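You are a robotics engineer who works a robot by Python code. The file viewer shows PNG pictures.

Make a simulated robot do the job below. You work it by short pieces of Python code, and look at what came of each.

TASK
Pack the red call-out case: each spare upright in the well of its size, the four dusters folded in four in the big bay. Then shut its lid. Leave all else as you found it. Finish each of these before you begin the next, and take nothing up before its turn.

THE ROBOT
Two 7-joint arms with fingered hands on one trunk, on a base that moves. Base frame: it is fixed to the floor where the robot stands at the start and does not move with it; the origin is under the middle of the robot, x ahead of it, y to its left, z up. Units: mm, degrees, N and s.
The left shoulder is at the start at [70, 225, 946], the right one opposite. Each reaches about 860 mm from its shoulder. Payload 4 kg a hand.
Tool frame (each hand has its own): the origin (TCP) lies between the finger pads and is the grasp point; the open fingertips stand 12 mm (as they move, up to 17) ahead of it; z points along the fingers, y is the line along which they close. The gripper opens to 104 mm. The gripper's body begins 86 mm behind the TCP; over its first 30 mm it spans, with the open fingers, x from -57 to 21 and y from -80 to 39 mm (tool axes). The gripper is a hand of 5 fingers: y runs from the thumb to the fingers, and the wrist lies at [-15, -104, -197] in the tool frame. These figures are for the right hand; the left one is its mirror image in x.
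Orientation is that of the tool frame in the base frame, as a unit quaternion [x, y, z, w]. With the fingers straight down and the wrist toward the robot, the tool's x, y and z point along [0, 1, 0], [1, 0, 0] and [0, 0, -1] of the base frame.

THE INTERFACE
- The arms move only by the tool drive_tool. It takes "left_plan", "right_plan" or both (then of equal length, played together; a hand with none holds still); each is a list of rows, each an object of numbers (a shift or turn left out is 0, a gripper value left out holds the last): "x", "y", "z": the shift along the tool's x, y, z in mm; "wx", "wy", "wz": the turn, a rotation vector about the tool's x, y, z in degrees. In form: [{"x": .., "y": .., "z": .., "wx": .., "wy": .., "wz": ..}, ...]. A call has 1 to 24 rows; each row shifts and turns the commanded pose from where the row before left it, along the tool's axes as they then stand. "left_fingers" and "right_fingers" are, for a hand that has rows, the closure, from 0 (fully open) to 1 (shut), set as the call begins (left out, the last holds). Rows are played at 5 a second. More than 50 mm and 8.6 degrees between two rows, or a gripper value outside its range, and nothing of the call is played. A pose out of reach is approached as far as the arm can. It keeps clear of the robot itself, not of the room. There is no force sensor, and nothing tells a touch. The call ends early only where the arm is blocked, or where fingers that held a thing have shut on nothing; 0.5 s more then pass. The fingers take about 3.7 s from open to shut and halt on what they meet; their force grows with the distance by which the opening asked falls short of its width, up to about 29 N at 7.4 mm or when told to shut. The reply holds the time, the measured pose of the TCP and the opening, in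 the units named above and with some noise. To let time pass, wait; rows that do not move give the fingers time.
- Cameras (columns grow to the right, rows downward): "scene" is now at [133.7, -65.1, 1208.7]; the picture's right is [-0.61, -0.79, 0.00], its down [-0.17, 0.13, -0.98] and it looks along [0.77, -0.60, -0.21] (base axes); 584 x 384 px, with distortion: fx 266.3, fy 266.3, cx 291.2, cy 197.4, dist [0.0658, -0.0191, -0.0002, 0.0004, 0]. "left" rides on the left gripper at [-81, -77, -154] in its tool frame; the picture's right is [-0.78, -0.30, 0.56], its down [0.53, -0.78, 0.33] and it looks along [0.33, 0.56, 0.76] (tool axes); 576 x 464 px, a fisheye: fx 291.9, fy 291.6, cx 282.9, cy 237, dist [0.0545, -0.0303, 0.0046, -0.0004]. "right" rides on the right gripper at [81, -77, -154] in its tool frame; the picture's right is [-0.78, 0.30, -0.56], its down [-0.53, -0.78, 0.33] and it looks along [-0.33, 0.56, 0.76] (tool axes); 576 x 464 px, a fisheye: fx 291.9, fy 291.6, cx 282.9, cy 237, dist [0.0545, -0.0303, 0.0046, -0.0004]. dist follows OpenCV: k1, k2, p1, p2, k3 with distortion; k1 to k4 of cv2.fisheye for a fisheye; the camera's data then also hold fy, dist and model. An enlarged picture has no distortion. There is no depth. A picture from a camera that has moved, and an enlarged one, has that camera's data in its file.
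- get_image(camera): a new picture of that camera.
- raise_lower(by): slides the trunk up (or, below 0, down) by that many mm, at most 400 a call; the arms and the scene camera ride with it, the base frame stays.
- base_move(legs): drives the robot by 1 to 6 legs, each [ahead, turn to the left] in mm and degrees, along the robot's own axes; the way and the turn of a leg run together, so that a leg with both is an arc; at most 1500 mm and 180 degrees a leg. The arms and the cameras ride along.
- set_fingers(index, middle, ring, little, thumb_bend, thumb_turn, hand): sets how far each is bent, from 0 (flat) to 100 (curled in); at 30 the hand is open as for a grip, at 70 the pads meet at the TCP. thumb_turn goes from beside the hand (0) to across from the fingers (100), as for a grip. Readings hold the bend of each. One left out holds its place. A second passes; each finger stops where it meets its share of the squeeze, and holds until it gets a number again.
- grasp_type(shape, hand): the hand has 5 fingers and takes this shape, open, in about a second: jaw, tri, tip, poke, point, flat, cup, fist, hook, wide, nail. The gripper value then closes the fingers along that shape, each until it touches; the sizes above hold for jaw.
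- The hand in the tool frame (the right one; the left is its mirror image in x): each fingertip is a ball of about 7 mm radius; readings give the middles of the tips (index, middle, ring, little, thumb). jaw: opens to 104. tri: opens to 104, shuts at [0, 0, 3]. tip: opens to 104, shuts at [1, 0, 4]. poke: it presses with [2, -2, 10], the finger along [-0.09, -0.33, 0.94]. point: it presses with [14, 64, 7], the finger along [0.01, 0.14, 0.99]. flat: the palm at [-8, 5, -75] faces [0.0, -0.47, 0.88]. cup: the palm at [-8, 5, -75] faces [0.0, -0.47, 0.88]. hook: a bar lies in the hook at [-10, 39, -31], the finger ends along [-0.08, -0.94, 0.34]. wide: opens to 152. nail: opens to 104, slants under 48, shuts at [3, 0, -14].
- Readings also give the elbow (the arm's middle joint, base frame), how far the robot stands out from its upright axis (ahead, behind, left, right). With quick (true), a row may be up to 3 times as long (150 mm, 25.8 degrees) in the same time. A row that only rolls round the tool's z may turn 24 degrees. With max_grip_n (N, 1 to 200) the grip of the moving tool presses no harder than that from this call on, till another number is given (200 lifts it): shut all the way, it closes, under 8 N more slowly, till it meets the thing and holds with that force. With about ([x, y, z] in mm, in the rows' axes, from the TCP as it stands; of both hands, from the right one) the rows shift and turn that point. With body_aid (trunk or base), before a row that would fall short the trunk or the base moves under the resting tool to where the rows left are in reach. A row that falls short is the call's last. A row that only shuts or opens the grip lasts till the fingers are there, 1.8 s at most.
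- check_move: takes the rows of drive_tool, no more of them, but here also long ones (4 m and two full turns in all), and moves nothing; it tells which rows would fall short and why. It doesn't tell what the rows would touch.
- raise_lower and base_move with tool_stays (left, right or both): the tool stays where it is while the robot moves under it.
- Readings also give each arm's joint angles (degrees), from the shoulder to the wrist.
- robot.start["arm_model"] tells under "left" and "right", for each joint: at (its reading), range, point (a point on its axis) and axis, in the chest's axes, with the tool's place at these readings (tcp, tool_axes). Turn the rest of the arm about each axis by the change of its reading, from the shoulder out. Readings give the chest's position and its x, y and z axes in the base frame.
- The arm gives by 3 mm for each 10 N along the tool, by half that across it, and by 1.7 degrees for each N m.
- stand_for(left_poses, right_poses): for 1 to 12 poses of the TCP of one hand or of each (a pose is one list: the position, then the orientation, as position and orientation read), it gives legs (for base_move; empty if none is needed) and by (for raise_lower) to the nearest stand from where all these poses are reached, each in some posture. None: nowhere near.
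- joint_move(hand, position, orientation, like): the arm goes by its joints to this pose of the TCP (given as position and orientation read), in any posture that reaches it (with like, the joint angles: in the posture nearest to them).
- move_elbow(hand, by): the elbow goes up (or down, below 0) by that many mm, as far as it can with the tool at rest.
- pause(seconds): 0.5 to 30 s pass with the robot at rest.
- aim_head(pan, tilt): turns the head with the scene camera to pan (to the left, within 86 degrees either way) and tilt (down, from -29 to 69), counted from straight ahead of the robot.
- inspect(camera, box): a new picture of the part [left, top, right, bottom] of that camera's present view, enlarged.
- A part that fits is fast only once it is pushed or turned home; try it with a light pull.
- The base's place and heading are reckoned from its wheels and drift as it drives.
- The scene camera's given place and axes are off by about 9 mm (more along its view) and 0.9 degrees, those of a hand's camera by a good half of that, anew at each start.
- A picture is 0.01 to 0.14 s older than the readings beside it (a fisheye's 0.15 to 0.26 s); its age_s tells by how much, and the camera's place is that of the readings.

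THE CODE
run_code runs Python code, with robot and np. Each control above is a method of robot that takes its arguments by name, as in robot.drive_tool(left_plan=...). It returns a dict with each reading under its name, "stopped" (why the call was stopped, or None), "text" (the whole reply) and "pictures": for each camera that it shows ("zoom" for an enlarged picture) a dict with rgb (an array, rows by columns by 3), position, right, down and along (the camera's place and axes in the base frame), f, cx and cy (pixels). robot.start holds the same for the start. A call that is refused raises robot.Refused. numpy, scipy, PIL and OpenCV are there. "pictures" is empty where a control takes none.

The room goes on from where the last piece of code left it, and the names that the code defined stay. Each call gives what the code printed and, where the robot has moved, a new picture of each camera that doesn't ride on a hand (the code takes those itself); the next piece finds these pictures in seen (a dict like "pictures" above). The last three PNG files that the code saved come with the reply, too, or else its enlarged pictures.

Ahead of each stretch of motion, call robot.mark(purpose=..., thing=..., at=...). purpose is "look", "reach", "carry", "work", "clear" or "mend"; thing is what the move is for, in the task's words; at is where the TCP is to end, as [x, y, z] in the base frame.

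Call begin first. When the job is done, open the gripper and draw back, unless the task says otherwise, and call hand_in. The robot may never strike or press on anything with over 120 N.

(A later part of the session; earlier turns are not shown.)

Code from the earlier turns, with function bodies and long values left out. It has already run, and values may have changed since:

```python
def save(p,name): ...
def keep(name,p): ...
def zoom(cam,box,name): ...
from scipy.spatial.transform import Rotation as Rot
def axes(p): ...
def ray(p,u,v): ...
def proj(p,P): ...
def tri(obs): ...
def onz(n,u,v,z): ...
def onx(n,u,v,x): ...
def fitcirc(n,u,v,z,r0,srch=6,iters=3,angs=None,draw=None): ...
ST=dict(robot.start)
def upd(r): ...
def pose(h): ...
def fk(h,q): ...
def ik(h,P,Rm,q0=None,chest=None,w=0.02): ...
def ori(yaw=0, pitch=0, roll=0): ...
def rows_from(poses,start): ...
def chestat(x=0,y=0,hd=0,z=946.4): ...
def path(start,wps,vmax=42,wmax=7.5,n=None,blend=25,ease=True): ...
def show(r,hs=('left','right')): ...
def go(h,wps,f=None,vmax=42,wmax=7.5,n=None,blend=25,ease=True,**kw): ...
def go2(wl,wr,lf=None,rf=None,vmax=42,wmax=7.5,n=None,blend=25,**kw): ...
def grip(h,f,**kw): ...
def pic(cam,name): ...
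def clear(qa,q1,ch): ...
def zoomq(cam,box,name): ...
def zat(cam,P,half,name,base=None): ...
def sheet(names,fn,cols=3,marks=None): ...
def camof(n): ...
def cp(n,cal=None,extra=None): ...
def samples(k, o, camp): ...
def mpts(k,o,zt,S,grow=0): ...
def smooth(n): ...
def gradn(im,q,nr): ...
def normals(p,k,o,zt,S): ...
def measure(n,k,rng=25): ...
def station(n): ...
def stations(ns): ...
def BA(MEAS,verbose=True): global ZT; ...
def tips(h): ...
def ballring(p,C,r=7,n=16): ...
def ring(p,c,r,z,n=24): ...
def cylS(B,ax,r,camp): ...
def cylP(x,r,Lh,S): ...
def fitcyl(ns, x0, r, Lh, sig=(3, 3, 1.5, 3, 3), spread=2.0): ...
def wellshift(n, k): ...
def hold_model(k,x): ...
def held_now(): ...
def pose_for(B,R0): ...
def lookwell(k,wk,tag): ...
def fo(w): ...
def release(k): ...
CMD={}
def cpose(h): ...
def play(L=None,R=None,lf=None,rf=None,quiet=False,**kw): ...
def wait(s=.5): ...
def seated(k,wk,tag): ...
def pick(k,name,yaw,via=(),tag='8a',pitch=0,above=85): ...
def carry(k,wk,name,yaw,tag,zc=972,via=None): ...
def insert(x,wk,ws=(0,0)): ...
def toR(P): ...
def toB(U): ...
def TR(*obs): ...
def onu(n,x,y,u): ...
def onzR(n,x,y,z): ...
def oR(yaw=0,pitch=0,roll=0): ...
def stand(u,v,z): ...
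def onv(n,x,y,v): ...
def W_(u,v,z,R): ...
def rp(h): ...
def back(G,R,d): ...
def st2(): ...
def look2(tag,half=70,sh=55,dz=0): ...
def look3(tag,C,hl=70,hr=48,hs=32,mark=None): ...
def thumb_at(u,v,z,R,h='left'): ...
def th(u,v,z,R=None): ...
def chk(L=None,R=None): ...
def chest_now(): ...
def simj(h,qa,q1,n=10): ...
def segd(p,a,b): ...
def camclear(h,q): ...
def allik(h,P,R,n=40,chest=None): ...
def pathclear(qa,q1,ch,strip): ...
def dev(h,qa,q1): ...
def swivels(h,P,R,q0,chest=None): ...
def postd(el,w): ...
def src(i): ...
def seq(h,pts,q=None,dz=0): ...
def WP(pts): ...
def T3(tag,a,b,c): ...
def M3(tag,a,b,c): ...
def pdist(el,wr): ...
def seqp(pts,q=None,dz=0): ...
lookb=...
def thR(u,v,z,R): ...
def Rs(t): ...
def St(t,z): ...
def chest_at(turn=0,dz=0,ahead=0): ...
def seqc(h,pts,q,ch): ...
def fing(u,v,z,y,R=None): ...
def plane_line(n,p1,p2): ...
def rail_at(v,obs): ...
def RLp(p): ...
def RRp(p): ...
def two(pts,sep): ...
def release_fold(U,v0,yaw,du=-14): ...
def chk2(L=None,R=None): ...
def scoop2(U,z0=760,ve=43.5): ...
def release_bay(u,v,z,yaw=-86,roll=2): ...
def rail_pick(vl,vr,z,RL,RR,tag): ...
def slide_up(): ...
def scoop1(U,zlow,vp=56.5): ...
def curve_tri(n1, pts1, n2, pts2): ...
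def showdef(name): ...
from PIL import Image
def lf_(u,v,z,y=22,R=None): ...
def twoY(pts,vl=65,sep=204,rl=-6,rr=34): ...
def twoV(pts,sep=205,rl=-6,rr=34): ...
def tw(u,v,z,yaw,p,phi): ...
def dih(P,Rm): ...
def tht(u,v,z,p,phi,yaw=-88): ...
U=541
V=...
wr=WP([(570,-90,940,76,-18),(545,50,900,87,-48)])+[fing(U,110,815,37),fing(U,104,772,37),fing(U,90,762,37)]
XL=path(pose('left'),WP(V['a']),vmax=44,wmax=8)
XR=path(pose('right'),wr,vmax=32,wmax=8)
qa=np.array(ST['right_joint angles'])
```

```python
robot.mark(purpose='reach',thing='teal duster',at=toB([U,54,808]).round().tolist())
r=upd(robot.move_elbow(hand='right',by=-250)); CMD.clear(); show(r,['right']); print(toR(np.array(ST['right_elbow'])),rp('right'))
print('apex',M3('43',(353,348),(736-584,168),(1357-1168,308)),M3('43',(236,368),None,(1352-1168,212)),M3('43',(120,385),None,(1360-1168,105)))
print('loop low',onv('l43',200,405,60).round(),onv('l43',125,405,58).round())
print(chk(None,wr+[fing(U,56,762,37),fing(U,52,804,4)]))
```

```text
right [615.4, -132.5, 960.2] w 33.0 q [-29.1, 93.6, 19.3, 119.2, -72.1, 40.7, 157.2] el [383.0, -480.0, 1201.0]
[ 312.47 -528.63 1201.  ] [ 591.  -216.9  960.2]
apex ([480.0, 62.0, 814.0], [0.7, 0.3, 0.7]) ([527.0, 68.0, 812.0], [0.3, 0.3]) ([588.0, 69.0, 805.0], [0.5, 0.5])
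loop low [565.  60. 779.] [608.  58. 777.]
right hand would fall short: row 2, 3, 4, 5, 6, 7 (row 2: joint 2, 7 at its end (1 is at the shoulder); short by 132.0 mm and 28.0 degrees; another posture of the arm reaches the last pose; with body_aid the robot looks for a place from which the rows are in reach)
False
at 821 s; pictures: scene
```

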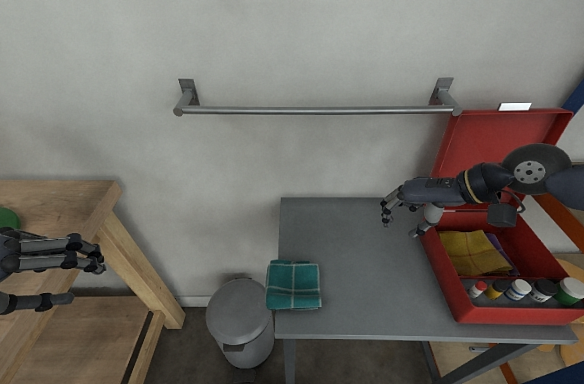

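```python
tail=wr+[fing(U,56,762,37),fing(U,52,804,4)]
import itertools
good=[]
for yaw,p,roll in itertools.product((40,57,70),(25,40),(-15,0,15)):
    w0=WP([(580,-170,965,yaw,p,roll)])
    X=path(pose('right'),w0+wr[:2],vmax=40,wmax=8)
    if len(X)>24: X=w0+wr[:2]
    ok,t=chk2(None,X); 
    print(yaw,p,roll,len(X),ok,t[:90] if not ok else '')
qa=np.array(ST['right_joint angles']); c,cR=chest_now()
hp=np.array([[0,0,12],[10,45,5],[-10,45,5],[10,62,-45],[-50,50,-60],[0,-40,5],[0,-60,-50],[81,-77,-154],[100,-90,-170],[-50,40,-100]])
def clear(qa,q1):
    m=dict(rail=1e9,lid=1e9,z=1e9,post=1e9)
    for t in np.linspace(0,1,30):
        p,Rm,pts=fk('right',qa+(q1-qa)*t); H=toR((p+hp@Rm.T)@cR.T+c)
        m['rail']=min(m['rail'],np.hypot(H[:,0]-759,H[:,2]-1128).min())
        for x in H:
            if x[1]<-310 and x[2]<1140: m['lid']=min(m['lid'],675+(x[2]-878)*.33-x[0])
        m['z']=min(m['z'],H[:,2].min()); m['post']=min(m['post'],pdist(cR@pts[3]+c,cR@pts[5]+c))
    return {k:round(v) for k,v in m.items()}
for tgt in [(570,-90,950,76,-18),(520,-90,960,76,-18),(500,-40,960,80,-25),(480,-100,980,76,-10)]:
    P,R=W_(*tgt[:3],oR(*tgt[3:])); q1,e,el,wr_=ik('right',P,R,[45,47,-40,117,75,-92,-6]); print(tgt,q1.round(),round(e,1),dev('right',qa,q1),clear(qa,q1))
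```

```text
40 25 -15 16 True 
40 25 0 16 True 
40 25 15 17 False right hand would fall short: row 13, 14, 15, 16, 17 (row 13: joint 2, 7 at its end (1 is a
40 40 -15 19 True 
40 40 0 19 True 
40 40 15 20 False right hand would fall short: row 18, 19, 20 (row 18: joint 6, 7 at its end (1 is at the sh
57 25 -15 15 False right hand would fall short: row 13, 14, 15 (row 13: joint 6, 7 at its end (1 is at the sh
57 25 0 14 False right hand would fall short: row 12, 13, 14 (row 12: joint 6, 7 at its end (1 is at the sh
57 25 15 15 False right hand would fall short: row 13, 14, 15 (row 13: joint 6, 7 at its end (1 is at the sh
57 40 -15 18 False right hand would fall short: row 16, 17, 18 (row 16: joint 6, 7 at its end (1 is at the sh
57 40 0 18 False right hand would fall short: row 16, 17, 18 (row 16: joint 6, 7 at its end (1 is at the sh
57 40 15 18 False right hand would fall short: row 16, 17, 18 (row 16: joint 6, 7 at its end (1 is at the sh
70 25 -15 15 False right hand would fall short: row 13, 14, 15 (row 13: joint 6, 7 at its end (1 is at the sh
70 25 0 14 False right hand would fall short: row 12, 13, 14 (row 12: joint 6, 7 at its end (1 is at the sh
70 25 15 14 False right hand would fall short: row 10, 11, 12, 13, 14 (row 10: joint 2, 7 at its end (1 is a
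70 40 -15 18 False right hand would fall short: row 16, 17, 18 (row 16: joint 6, 7 at its end (1 is at the sh
70 40 0 18 False right hand would fall short: row 16, 17, 18 (row 16: joint 6, 7 at its end (1 is at the sh
70 40 15 18 False right hand would fall short: row 16, 17, 18 (row 16: joint 6, 7 at its end (1 is at the sh
(570, -90, 950, 76, -18) [ 50.  44. -43. 117.  73. -97.  -7.] 0.0 (210, 8) {'rail': 7, 'lid': 1000000000, 'z': 929, 'post': 99}
(520, -90, 960, 76, -18) [ 49.  46. -42. 127.  75. -99.   2.] 0.0 (200, 4) {'rail': 5, 'lid': 1000000000, 'z': 941, 'post': 99}
(500, -40, 960, 80, -25) [  55.   33.  -51.  124.   72. -108.    8.] 0.0 (195, 13) {'rail': 1, 'lid': 1000000000, 'z': 933, 'post': 99}
(480, -100, 980, 76, -10) [ 42.  54. -34. 138.  80. -91.   4.] 0.0 (203, 0) {'rail': 19, 'lid': 1000000000, 'z': 949, 'post': 99}
at 821 s; pictures: scene
```

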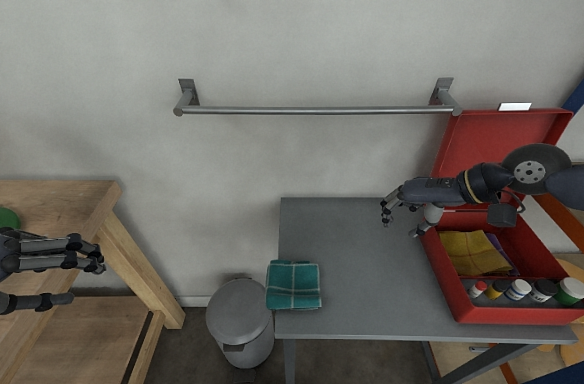

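```python
w0=WP([(580,-170,965,38,25,-12)])
XR=path(pose('right'),w0+wr,vmax=38,wmax=8); print(len(XR))
ok=chk(None,XR[:22]+[XR[-1],fing(U,52,804,4)]) if len(XR)>22 else chk(None,XR+[fing(U,56,762,37),fing(U,52,804,4)])
if ok:
    r=play(R=XR,rf=fo(60)); wait(); st2(); print(toR(tips('right')).round(1))
    lookb('44',toB([U,60,790]),hl=55,hr=90,hs=34,g=.7)
```

```text
20
every row is in reach
right [524.7, 153.0, 797.1] w 58.5 q [65.7, -8.6, -93.6, 56.7, 65.4, -103.8, -9.5] el [496.0, -15.0, 1053.0]
left [ 418.7  290.9 1058.4] w 46.0 [[-8.8, 30.4, 3.5], [9.0, 30.8, 4.5], [0.3, -32.1, 2.7]]
right [540.7  78.2 798. ] w 58.5 [[9.1, 37.0, 3.8], [-9.0, 36.9, 3.7], [-0.3, -37.4, 3.2]]
[[531.5  91.2 763.2]
 [549.6  91.2 763.2]
 [566.7 125.  829.6]
 [576.9 130.3 832.4]
 [541.1  58.8 830.1]]
at 828 s; pictures: scene, a.png
```

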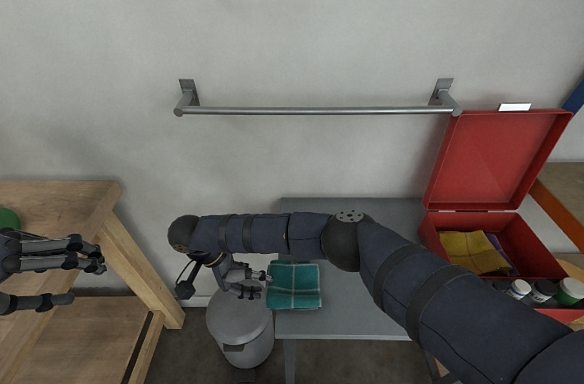

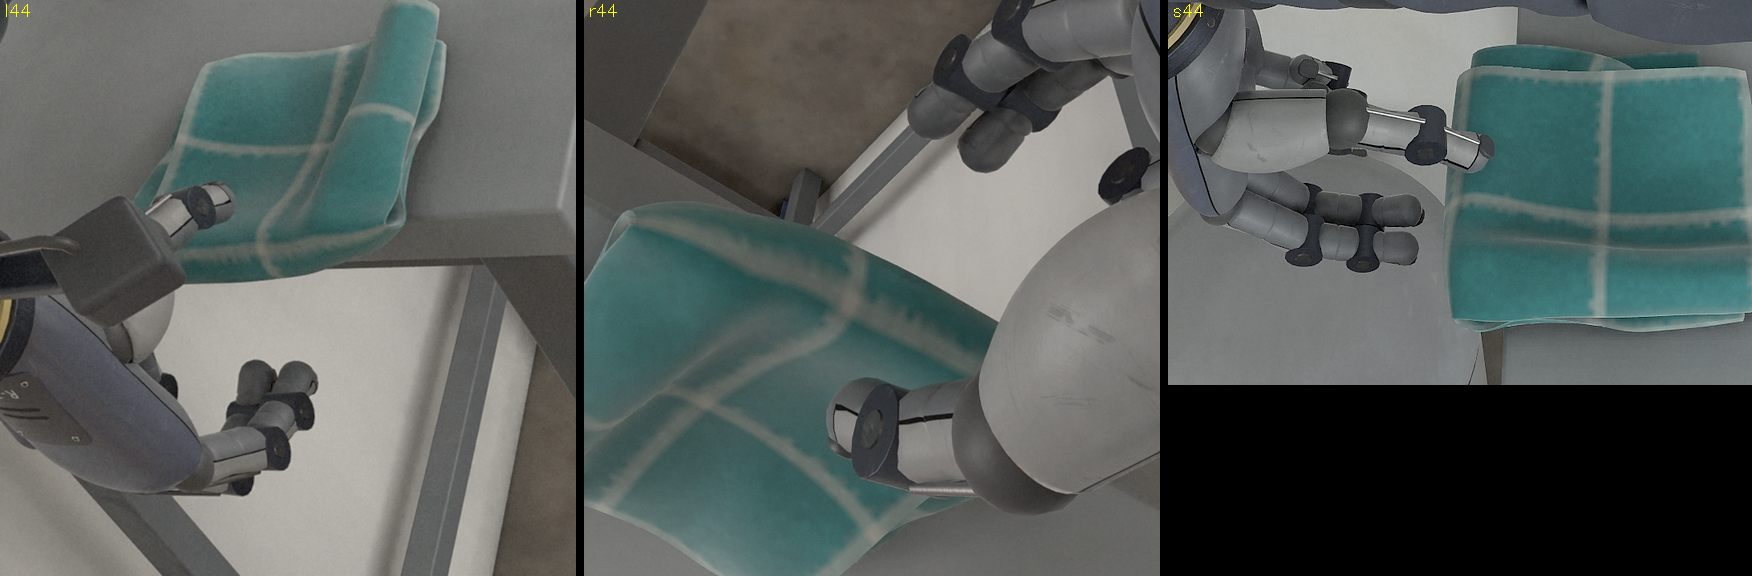

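```python
scoop2(U,z0=760)
lookb('45',toB([U,40,805]),hl=55,hr=90,hs=38,g=.7)
```

```text
right [529.7, 117.8, 802.8] w 58.5 q [65.9, -1.4, -93.4, 67.5, 65.1, -105.7, -6.6] el [515.0, -52.0, 1051.0]
right [528.6, 128.8, 808.1] w 0.0 q [67.3, -3.4, -94.3, 65.3, 66.9, -105.4, -6.7] el [513.0, -41.0, 1057.0]
left [ 418.6  290.8 1058.5] w 46.0 [[-8.8, 30.4, 3.5], [9.0, 30.8, 4.5], [0.3, -32.1, 2.7]]
right [541.4  54.  808. ] w 0.0 [[9.7, 3.2, 4.7], [-8.8, 5.3, 4.8], [-0.5, -11.0, 3.7]]
at 833 s; pictures: scene, a.png
```

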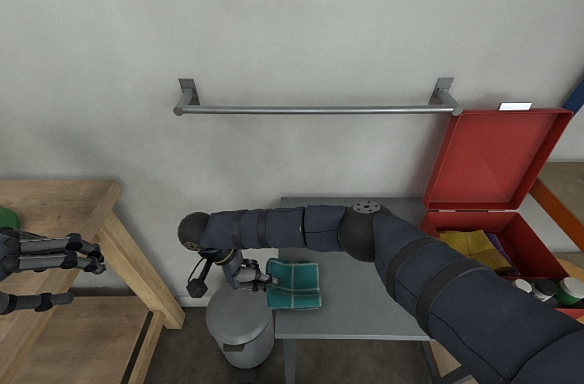

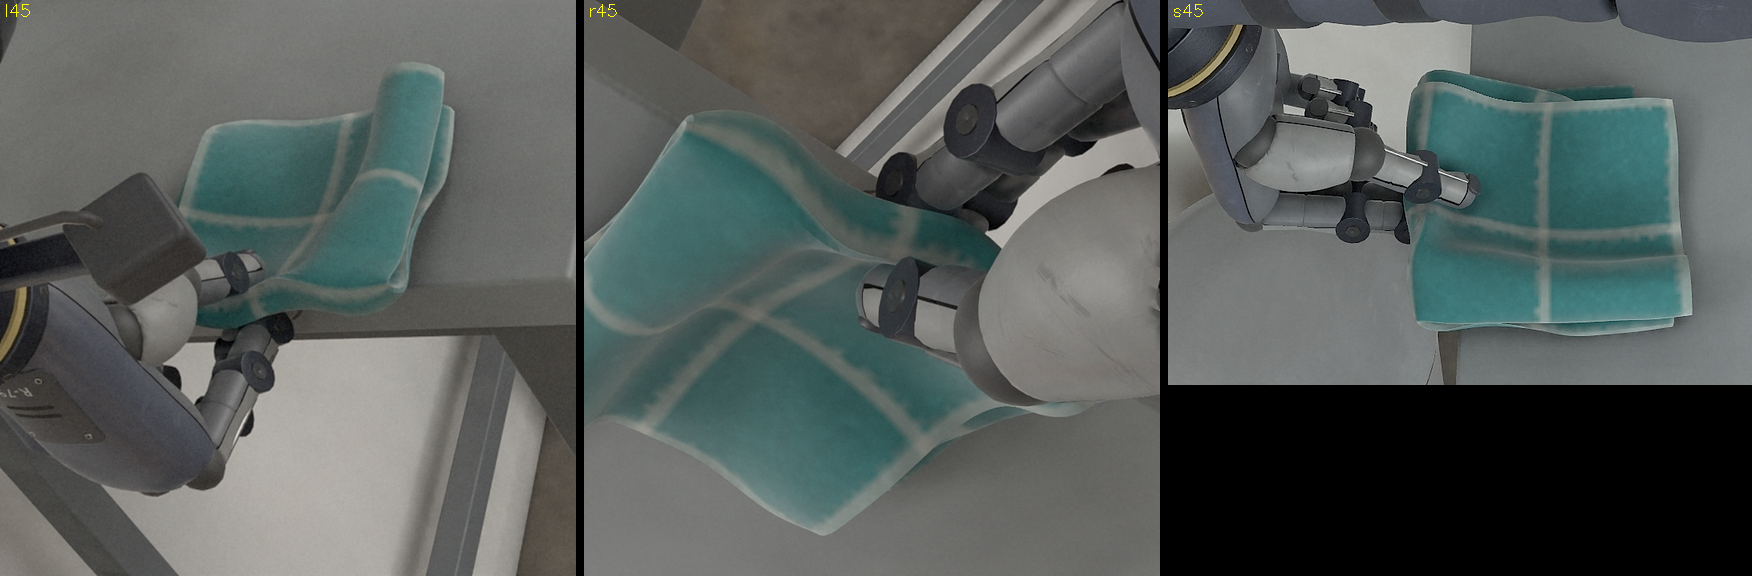

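```python
UB=614
robot.mark(purpose='carry',thing='teal duster',at=toB([UB,-460,860]).round().tolist())
a=[(U+1,48,850,90,-54),(U+8,8,942,80,-34),(578,-130,972,0,-27),(UB-4,-266,964,-80,-26,2),(UB-1,-290,950,-87,-26,2)]
b=[(UB,-338,935,-87,-26,2),(UB,-382,904,-87,-28,2),(UB,-420,877,-87,-30,2),(UB,-456,863,-87,-29,2)]
seqp(a[-2:]+b)
if chk(None,WP(a+b)):
    go('right',WP(a),vmax=30,wmax=8.2); wait(0.5); st2(); print('elbow',toR(np.array(ST['right_elbow'])).round())
    lookb('46',toB([610,-330,880]),hl=45,hr=150,hs=50,g=.7)
```

```text
[ 610. -266.  964.] q [  74.   74.  -72.  116.   78. -101.  132.] e 0.0 el [ 383. -496. 1162.] wr [ 586. -263. 1186.] post 102
[ 613. -290.  950.] q [ 72.  77. -73. 114.  77. -98. 135.] e 0.0 el [ 371. -504. 1163.] wr [ 590. -284. 1172.] post 96
[ 614. -338.  935.] q [ 70.  82. -74. 111.  77. -93. 128.] e 0.0 el [ 342. -517. 1170.] wr [ 591. -332. 1157.] post 91
[ 614. -382.  904.] q [ 67.  87. -77. 106.  77. -84. 120.] e 0.0 el [ 320. -526. 1175.] wr [ 591. -383. 1126.] post 94
[ 614. -420.  877.] q [ 64.  89. -79. 100.  79. -76. 112.] e 0.0 el [ 308. -530. 1178.] wr [ 592. -429. 1099.] post 90
[ 614. -456.  863.] q [ 63.  90. -80.  95.  80. -73. 107.] e 0.0 el [ 304. -531. 1179.] wr [ 591. -461. 1085.] post 84
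every row is in reach
right [646.7, -203.2, 949.3] w 0.0 q [63.8, 76.1, -62.7, 114.3, 75.9, -100.6, 134.5] el [436.0, -447.0, 1151.0]
left [ 418.7  290.5 1058.5] w 46.0 [[-8.8, 30.4, 3.5], [9.0, 30.8, 4.5], [0.3, -32.1, 2.7]]
right [ 612.1 -290.9  949.3] w 0.0 [[9.7, 3.2, 4.7], [-8.3, 5.7, 4.4], [-0.7, -11.0, 3.8]]
elbow [ 370. -503. 1151.]
at 841 s; pictures: scene, a.png
```

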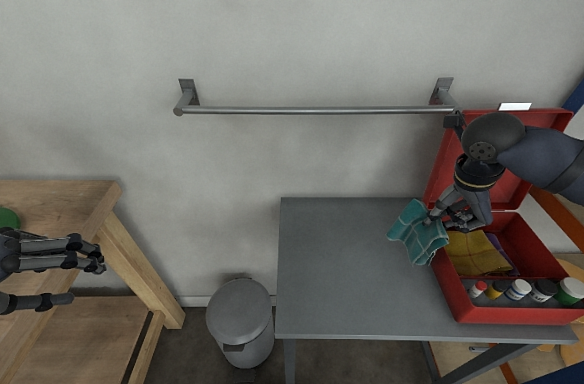

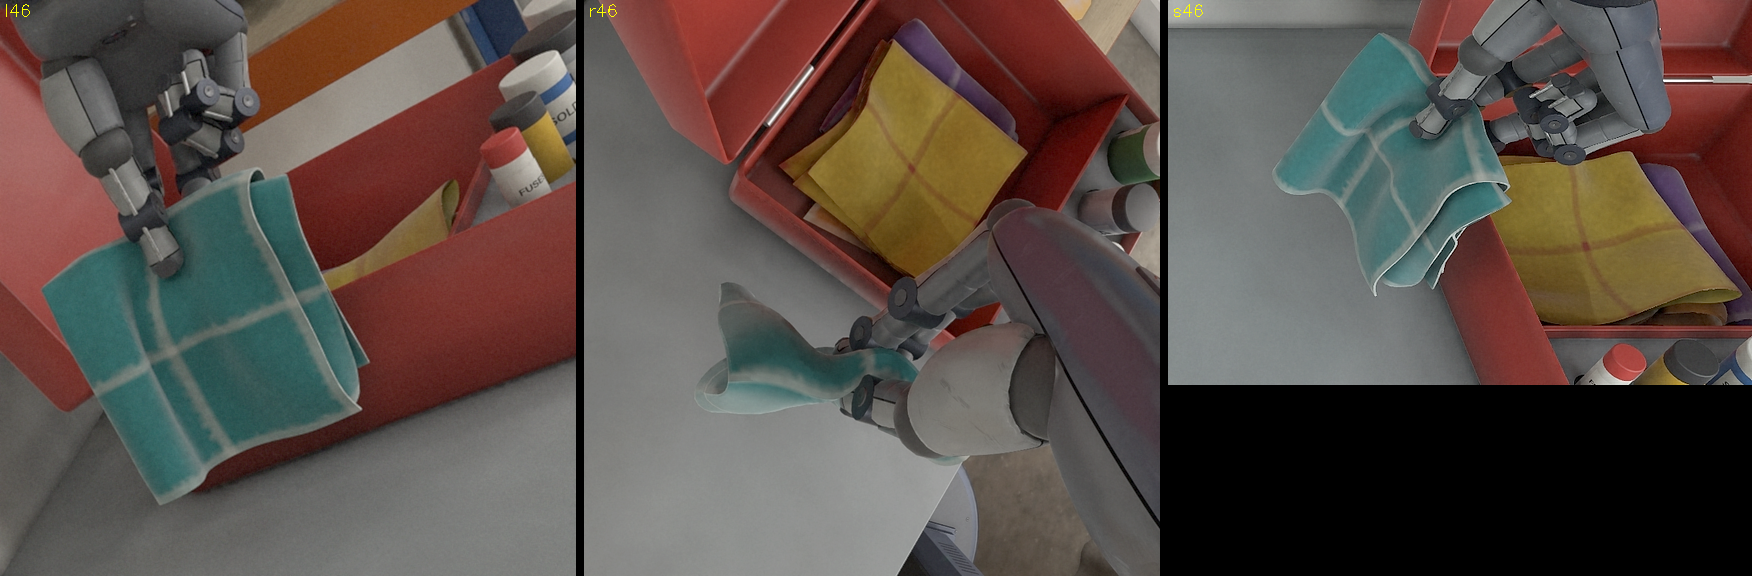

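```python
f1=M3('46',(161,503),None,(1273-1168,178)); f2=M3('46',(44,288),(729-584,383),(1379-1168,33)); n1=M3('46',(361,408),None,(1375-1168,295)); n2=M3('46',(288,175),None,(1511-1168,201)); n3=M3('46',(369,362),None,(1434-1168,289))
print(f1,f2,n1,n2,n3)
lo=min(n1[0][0],n2[0][0],n3[0][0]); hi=max(f1[0][0],f2[0][0]); UB=float(np.clip(612+614.5-(lo+hi)/2,606,622)); print(lo,hi,UB)
b=[(UB,-338,935,-87,-26,2),(UB,-382,904,-87,-28,2),(UB,-420,877,-87,-30,2),(UB,-456,863,-87,-29,2)]
go('right',WP(b),vmax=16); wait(0.5); st2(); print('elbow',toR(np.array(ST['right_elbow'])).round())
lookb('47',toB([612,-410,840]),hl=36)
```

```text
([644.0, -223.0, 856.0], [1.8, 1.8]) ([661.0, -261.0, 969.0], [2.4, 1.9, 0.5]) ([563.0, -267.0, 846.0], [0.6, 0.6]) ([556.0, -302.0, 951.0], [1.6, 1.6]) ([564.0, -301.0, 851.0], [0.3, 0.3])
556.0 661.0 618.0
right [675.0, -365.8, 862.9] w 0.0 q [50.8, 89.1, -67.8, 94.2, 79.7, -73.3, 107.0] el [377.0, -483.0, 1177.0]
left [ 418.7  290.4 1058.5] w 46.0 [[-8.8, 30.4, 3.5], [9.0, 30.8, 4.5], [0.3, -32.1, 2.7]]
right [ 617.6 -455.8  862.9] w 0.0 [[9.7, 3.2, 4.7], [-8.3, 5.7, 4.4], [-0.7, -11.0, 3.8]]
elbow [ 306. -531. 1177.]
at 845 s; pictures: scene, a.png
```

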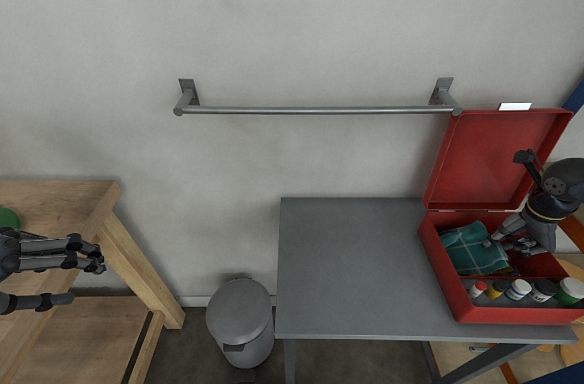

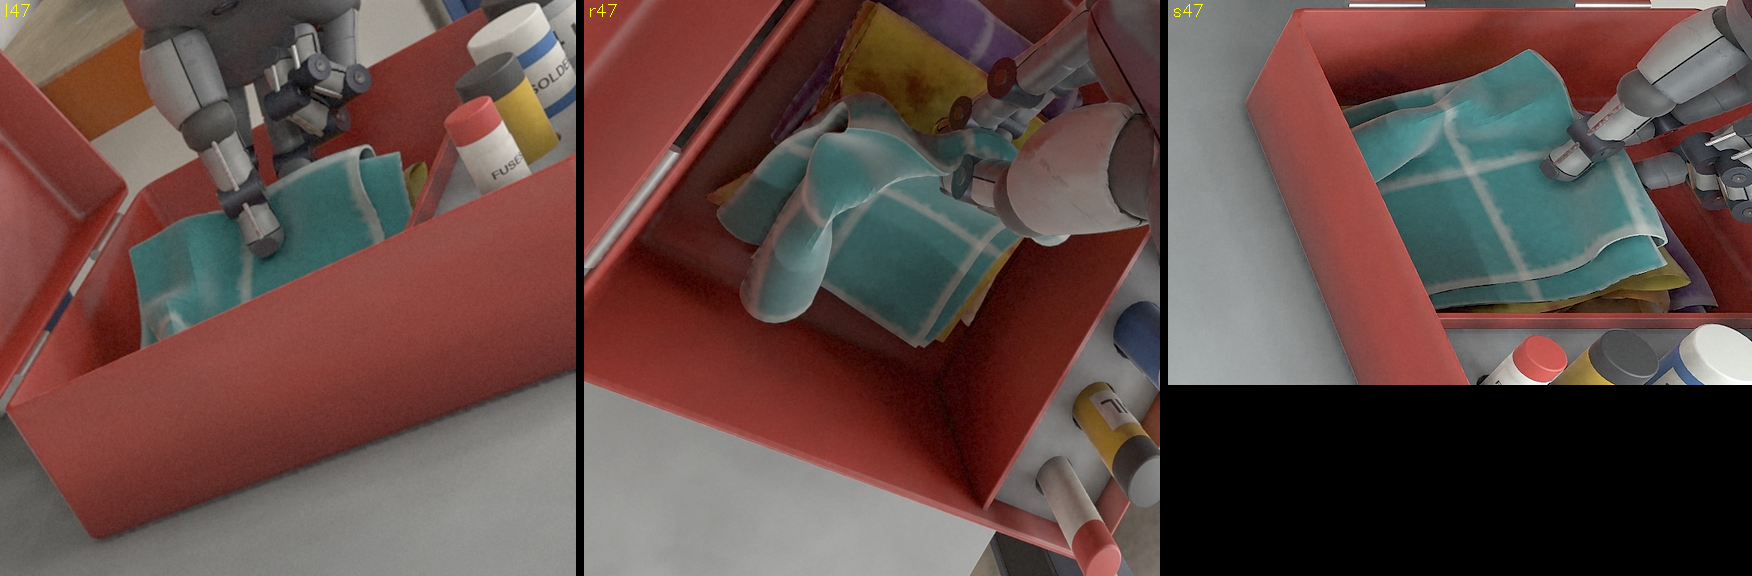

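```python
C=toB([640,-390,850]);zat('left',C,26,'l48');zat('right',C,70,'r48');zat('scene',C,26,'s48');sheet(['l48','r48','s48'],'a.png',3)
im=np.array(Image.open('a.png')).astype(float); Image.fromarray((255*(im/255)**.6).astype('uint8')).save('a.png')
print('apex far',M3('47',(129,249),(827-584,133),(1530-1168,50)),'s1 on tube',M3('47',(165,322),(806-584,196),(1450-1168,114)),'cross',M3('47',None,(883-584,186),(1470-1168,168)))
for v in(-345,-355,-365): print(v,onv('r47',775-584,322,v).round(),onv('r47',742-584,290,v).round(),onv('r47',805-584,305,v).round())
print('tail near',[onzR('r47',918-584,346,z).round() for z in(815,825)],'lower half c1',[onzR('r47',718-584,215,z).round() for z in(815,825)])
print(toR(cp('r47')['position']))
```

```text
apex far ([670.0, -438.0, 888.0], [3.4, 6.2, 2.8]) s1 on tube ([657.0, -407.0, 856.0], [3.7, 6.1, 4.5]) cross ([633.0, -418.0, 834.0], [0.3, 0.3])
-345 [ 636. -345.  830.] [ 654. -345.  818.] [ 622. -345.  806.]
-355 [ 642. -355.  848.] [ 658. -355.  837.] [ 628. -355.  826.]
-365 [ 647. -365.  866.] [ 662. -365.  857.] [ 635. -365.  847.]
tail near [array([ 561., -356.,  815.]), array([ 568., -360.,  825.])] lower half c1 [array([ 682., -367.,  815.]), array([ 683., -372.,  825.])]
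[ 698.77 -460.73 1041.27]
at 845 s; pictures: a.png
```

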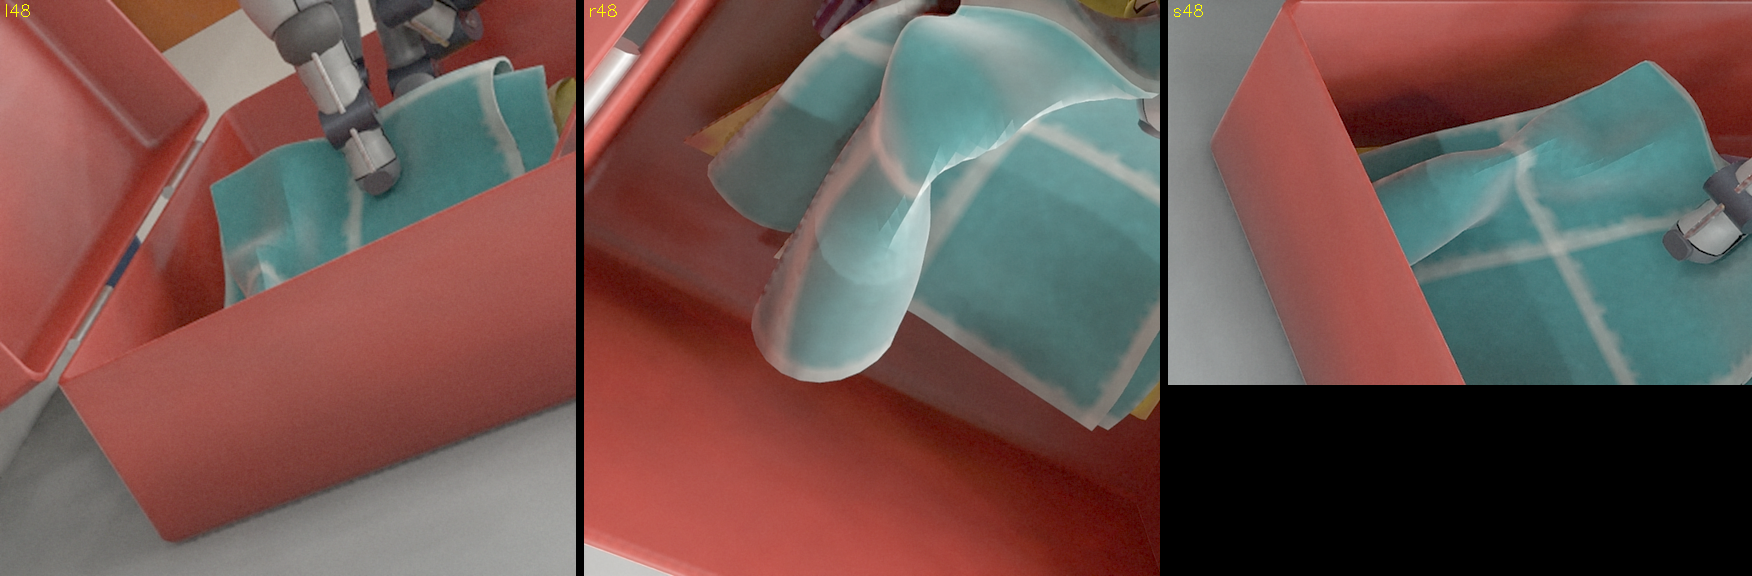

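```python
play(R=WP([(618,-458,861,-87,-29,2),(618,-460,858,-87,-29,2)]))
v0=-460;z0=858
Y=WP([(618,v,z0+dz,-87,p,2) for v,dz,p in[(v0-1,0,-28),(v0-3,0,-27),(v0-6,0,-25),(v0-12,1,-22),(v0-19,3,-19),(v0-25,6,-16),(v0-28,14,-15),(v0-27,30,-16),(v0-23,48,-18)]])
robot.mark(purpose='clear',thing='teal duster',at=Y[-1][0].round().tolist())
if chk(None,Y):
    play(R=Y,rf=fo(24)); wait(0.8); st2()
    lookb('49',toB([615,-415,835]),hl=36,hr=110)
```

```text
right [676.0, -368.7, 857.8] w 0.0 q [50.2, 89.1, -68.2, 93.7, 79.5, -71.8, 106.8] el [377.0, -483.0, 1176.0]
every row is in reach
right [678.7, -391.7, 905.4] w 24.7 q [53.1, 90.6, -64.1, 99.0, 69.6, -83.4, 111.0] el [371.0, -486.0, 1184.0]
left [ 418.6  290.4 1058.6] w 46.0 [[-8.8, 30.4, 3.5], [9.0, 30.8, 4.5], [0.3, -32.1, 2.7]]
right [ 617.5 -482.3  905.3] w 24.7 [[9.6, 19.5, 3.8], [-7.6, 19.6, 4.5], [-0.6, -20.0, 2.8]]
at 848 s; pictures: scene, a.png
```

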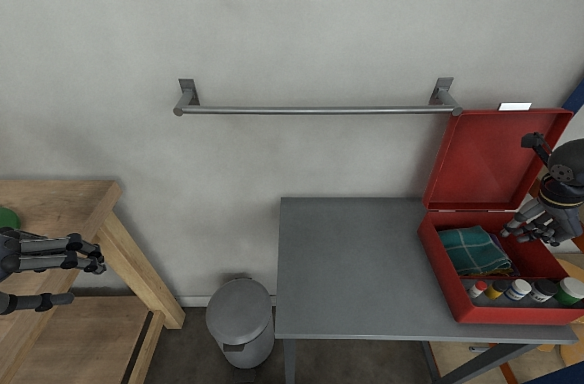

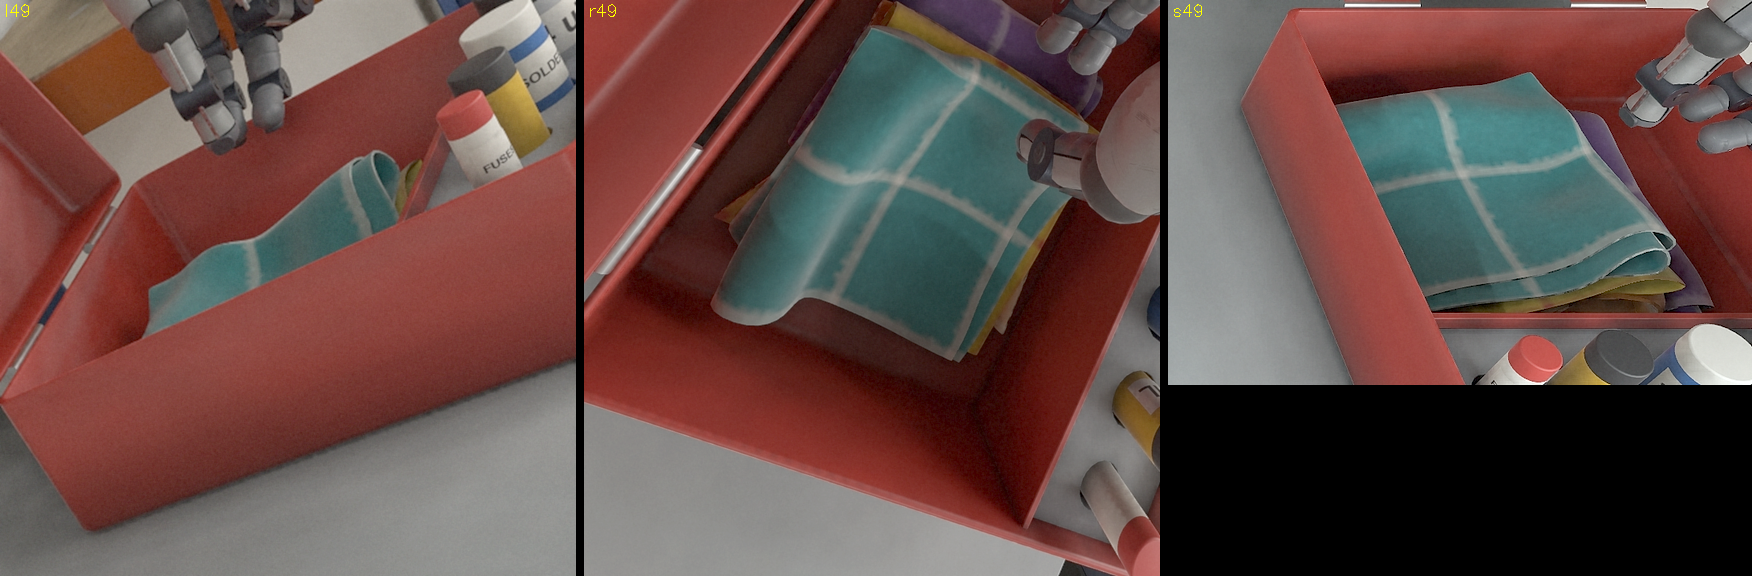

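```python
print('near apex top',M3('49',(362,158),None,(1660-1168,232)),'cross',M3('49',None,(897-584,178),(1462-1168,173)),'apex far',M3('49',(149,289),(871-584,27),(1531-1168,73)),'apex mid',M3('49',(252,243),(975-584,68),(1583-1168,148)))
C=toB([740,-450,1020])
zat('left',C,62,'l50');zat('scene',C,62,'s50')
zat('left',toB([770,-450,1112]),20,'l51');zat('scene',toB([770,-450,1112]),14,'s51')
zat('left',toB([461,-450,860]),40,'l52');zat('scene',toB([461,-450,870]),36,'s52')
sheet(['l50','l51','l52','s50','s51','s52'],'a.png',3)
```

```text
near apex top ([574.0, -470.0, 865.0], [1.8, 1.8]) cross ([635.0, -419.0, 828.0], [0.8, 0.8]) apex far ([684.0, -468.0, 851.0], [1.4, 1.6, 0.7]) apex mid ([636.0, -476.0, 847.0], [2.5, 0.9, 2.3])
at 848 s; pictures: a.png
```

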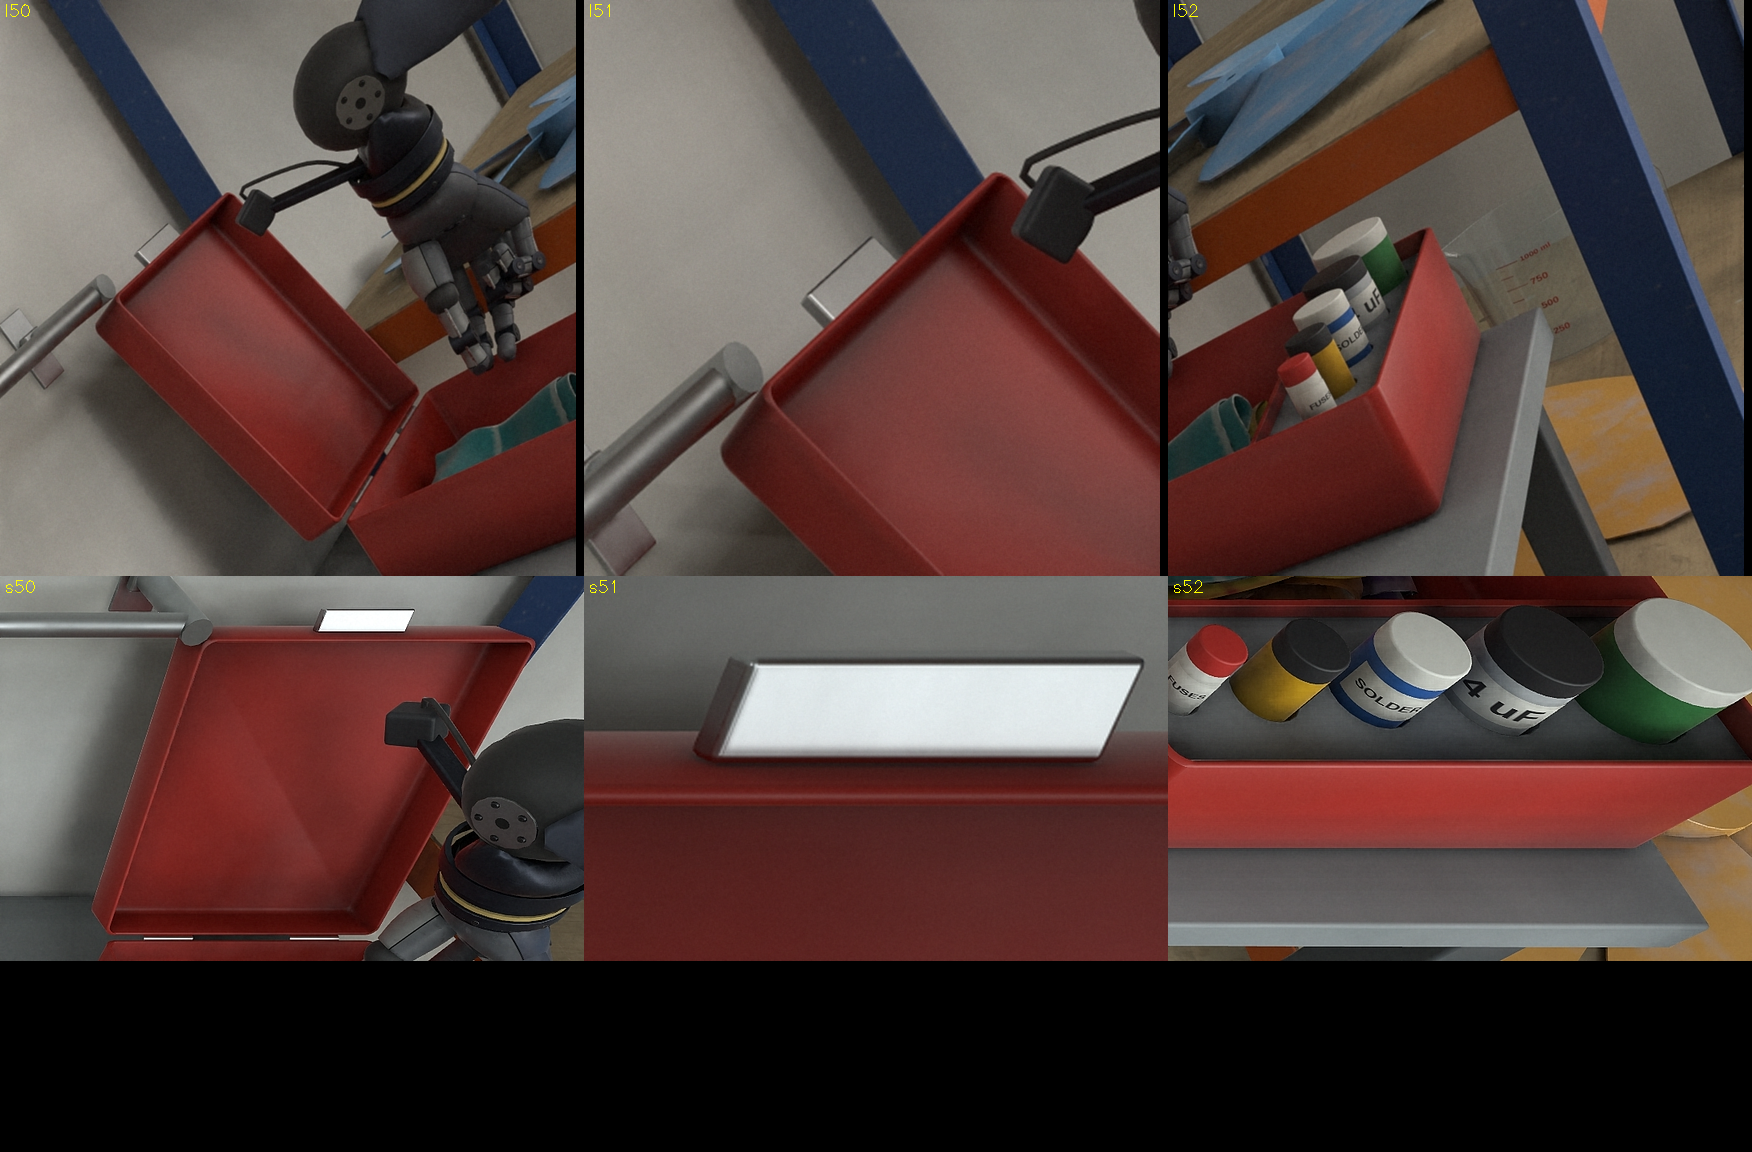

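```python
print('tab top left front',TR(('l51',808-584,296),('s51',755-584,662-576)))
print('tab top right front',TR(('l51',874-584,237),('s51',1143-584,660-576)))
print('tab base left front',TR(('l51',832-584,319),('s51',718-584,758-576)))
print('tab base right front',TR(('l51',897-584,261),('s51',1100-584,758-576)))
print('tab top left back',TR(('l51',801-584,303),('s51',731-584,659-576)))
print('lid rim TL',TR(('l50',117,298),('s50',203,641-576)),'rim TR',TR(('l50',227,193),('s50',534,640-576)),'back TL',TR(('l50',97,323),('s50',180,640-576)))
print('lid rim BL',TR(('l50',333,521),('s50',110,933-576)),'back BL',TR(('l50',309,541),('s50',93,910-576)))
print('hinge1',TR(('l50',356,501),('s50',144,939-576)),TR(('l50',372,477),('s50',193,939-576)),'hinge2',TR(('l50',386,453),('s50',290,939-576)))
print('case front left rim',TR(('l52',1377-1168,390),('s52',1183-1168,765-576)))
```

```text
tab top left front (array([ 773.4, -415.8, 1131.2]), [0.4, 0.4])
tab top right front (array([ 773. , -473.8, 1131.4]), [0.8, 0.8])
tab base left front (array([ 768.7, -414.2, 1118.7]), [0.3, 0.3])
tab base right front (array([ 769. , -472.5, 1118.3]), [0.1, 0.1])
tab top left back (array([ 775.8, -413.5, 1130.8]), [0.1, 0.1])
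lid rim TL (array([ 754.6, -331.8, 1117.6]), [1.3, 1.3]) rim TR (array([ 759.6, -552.9, 1117.8]), [0.3, 0.3]) back TL (array([ 774.3, -326.1, 1110.8]), [1.9, 1.9])
lid rim BL (array([ 709.5, -337. ,  883.6]), [1.5, 1.5]) back BL (array([ 738.1, -335.5,  878. ]), [0.7, 0.7])
hinge1 (array([ 702.2, -363.7,  881.8]), [0.4, 0.4]) (array([ 704.2, -405.4,  879.8]), [0.4, 0.4]) hinge2 (array([ 732.8, -507.2,  857.4]), [6.1, 6.1])
case front left rim (array([ 461.9, -339.2,  877. ]), [0.4, 0.4])
at 848 s; pictures: none, as the robot has not moved
```

```python
HU,HZ=703.5,879.
def lidpt(th_,a,b,v=-450):
    t=np.radians(th_); ea=np.array([-np.cos(t),0,np.sin(t)]); eb=np.array([np.sin(t),0,np.cos(t)])
    return np.array([HU,v,HZ])+a*ea+b*eb
def lidpose(th_,a=256,b=15,d=0,r=0,v=-450):
    R=oR(0,90-th_+d)*Rot.from_euler('y',r,degrees=True)
    return toB(lidpt(th_,a,b,v)),R
for r in (0,20,-20):
    print('r',r,toR(lidpose(0,r=r)[1].apply([0,0,1])).round(2))
    q=seqc('right',[lidpose(103,d=10,r=r)]+[lidpose(t,r=r) for t in (90,70,50,30,15,0)],[87,62,-49,84,76,-90,26],chest_at())
print('low trunk')
q=seqc('right',[lidpose(103,d=10)]+[lidpose(t) for t in (90,70,50,30,15,0)],[87,62,-49,84,76,-90,26],chest_at(0,-120,-50))
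```

```text
r 0 [ 1.  0. -0.]
[ 776. -450. 1125.] q [ 84.  69. -52.  69.  71. -85.   7.] e 0.0 el [ 407. -482. 1183.] wr [ 682. -465. 1327.] post 118
[ 718. -450. 1135.] q [ 80.  82. -52.  86.  77. -82.  13.] e 0.0 el [ 344. -517. 1188.] wr [ 614. -465. 1332.] post 87
[ 630. -450. 1125.] q [ 87. 113. -71. 118.  79. -50.  24.] e 0.0 el [ 173. -541. 1198.] wr [ 464. -465. 1274.] post 109
[ 550. -450. 1085.] q [103. 140. -98. 135.  64. -22.  20.] e 0.0 el [  36. -485. 1129.] wr [ 344. -465. 1169.] post 139
[ 489. -450. 1020.] q [  90.  147. -126.  131.   68.   34.   -4.] e 0.0 el [  -7. -458. 1176.] wr [ 266. -465. 1028.] post 178
[ 460. -450.  960.] q [ 103.  147. -147.  116.   51.   57.    1.] e 4.0 el [  -0. -452. 1108.] wr [ 243. -469.  915.] post 192
[ 447. -450.  894.] q [ 115.  147. -147.   96.   28.   68.   21.] e 63.9 el [  21. -447. 1056.] wr [ 249. -535.  865.] post 149
r 20 [ 0.94  0.34 -0.  ]
[ 776. -450. 1125.] q [ 80.  69. -45.  59.  86. -83.   5.] e 0.0 el [ 405. -484. 1176.] wr [ 681. -532. 1310.] post 116
[ 718. -450. 1135.] q [ 73.  84. -47.  77.  97. -77.  11.] e 0.0 el [ 332. -522. 1185.] wr [ 614. -532. 1315.] post 74
[ 630. -450. 1125.] q [ 85. 114. -74. 107. 112. -42.   2.] e 0.0 el [ 165. -539. 1201.] wr [ 470. -532. 1258.] post 64
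[ 550. -450. 1085.] q [ 114.  139. -101.  121.  120.  -32.  -26.] e 0.0 el [  55. -485. 1089.] wr [ 355. -532. 1156.] post 73
[ 489. -450. 1020.] q [ 114.  147. -116.  113.  164.  -40.  -87.] e 33.1 el [  20. -453. 1069.] wr [ 311. -561. 1046.] post 83
[ 460. -450.  960.] q [ 129.  147. -126.   92.  164.  -68. -103.] e 69.3 el [  60. -443. 1007.] wr [ 314. -611.  947.] post 72
[ 447. -450.  894.] q [ 154.  147. -136.   54.  164. -105. -121.] e 77.8 el [ 154. -422.  937.] wr [ 327. -638.  796.] post 71
r -20 [ 0.94 -0.34 -0.  ]
[ 776. -450. 1125.] q [ 86.  68. -59.  79.  56. -88.   8.] e 0.0 el [ 414. -477. 1186.] wr [ 681. -397. 1321.] post 124
[ 718. -450. 1135.] q [ 84.  79. -58.  95.  60. -88.  14.] e 0.0 el [ 360. -510. 1188.] wr [ 614. -397. 1325.] post 91
[ 630. -450. 1125.] q [ 87. 108. -71. 127.  53. -65.  35.] e 0.0 el [ 202. -543. 1196.] wr [ 467. -397. 1268.] post 137
[ 550. -450. 1085.] q [ 107.  136. -103.  144.   22.  -41.   46.] e 6.5 el [  56. -494. 1116.] wr [ 350. -406. 1165.] post 194
[ 489. -450. 1020.] q [  95.  147. -135.  141.  -78.  -43.  125.] e 0.1 el [  -6. -456. 1149.] wr [ 272. -397. 1025.] post 231
[ 460. -450.  960.] q [  99.  147. -147.  127. -108.  -54.  151.] e 30.3 el [  -5. -453. 1129.] wr [ 245. -426.  947.] post 222
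[ 447. -450.  894.] q [ 104.  147. -147.  113. -126.  -55.  172.] e 92.8 el [   1. -451. 1106.] wr [ 239. -479.  908.] post 188
low trunk
[ 776. -450. 1125.] q [111.  47. -60.  32.  61. -91.  -8.] e 0.0 el [ 428. -402. 1160.] wr [ 682. -465. 1327.] post 200
[ 718. -450. 1135.] q [106.  61. -57.  60.  67. -97.   3.] e 0.0 el [ 384. -465. 1123.] wr [ 614. -465. 1332.] post 133
[ 630. -450. 1125.] q [102.  92. -62. 101.  78. -76.  19.] e 0.0 el [ 239. -546. 1076.] wr [ 464. -465. 1274.] post 99
[ 550. -450. 1085.] q [112. 121. -80. 128.  72. -47.  24.] e 0.0 el [  86. -539. 1013.] wr [ 344. -465. 1169.] post 139
[ 489. -450. 1020.] q [ 107.  147. -102.  139.   19.   -5.   59.] e 0.6 el [ -40. -468.  983.] wr [ 267. -465. 1029.] post 178
[ 460. -450.  960.] q [  99.  147. -127.  132.   68.   40.   -6.] e 0.0 el [ -51. -467. 1012.] wr [ 243. -465.  910.] post 195
[ 447. -450.  894.] q [ 115.  147. -147.  115.   49.   61.   -0.] e 3.9 el [ -27. -457.  935.] wr [ 249. -469.  794.] post 187
at 848 s; pictures: none, as the robot has not moved
```

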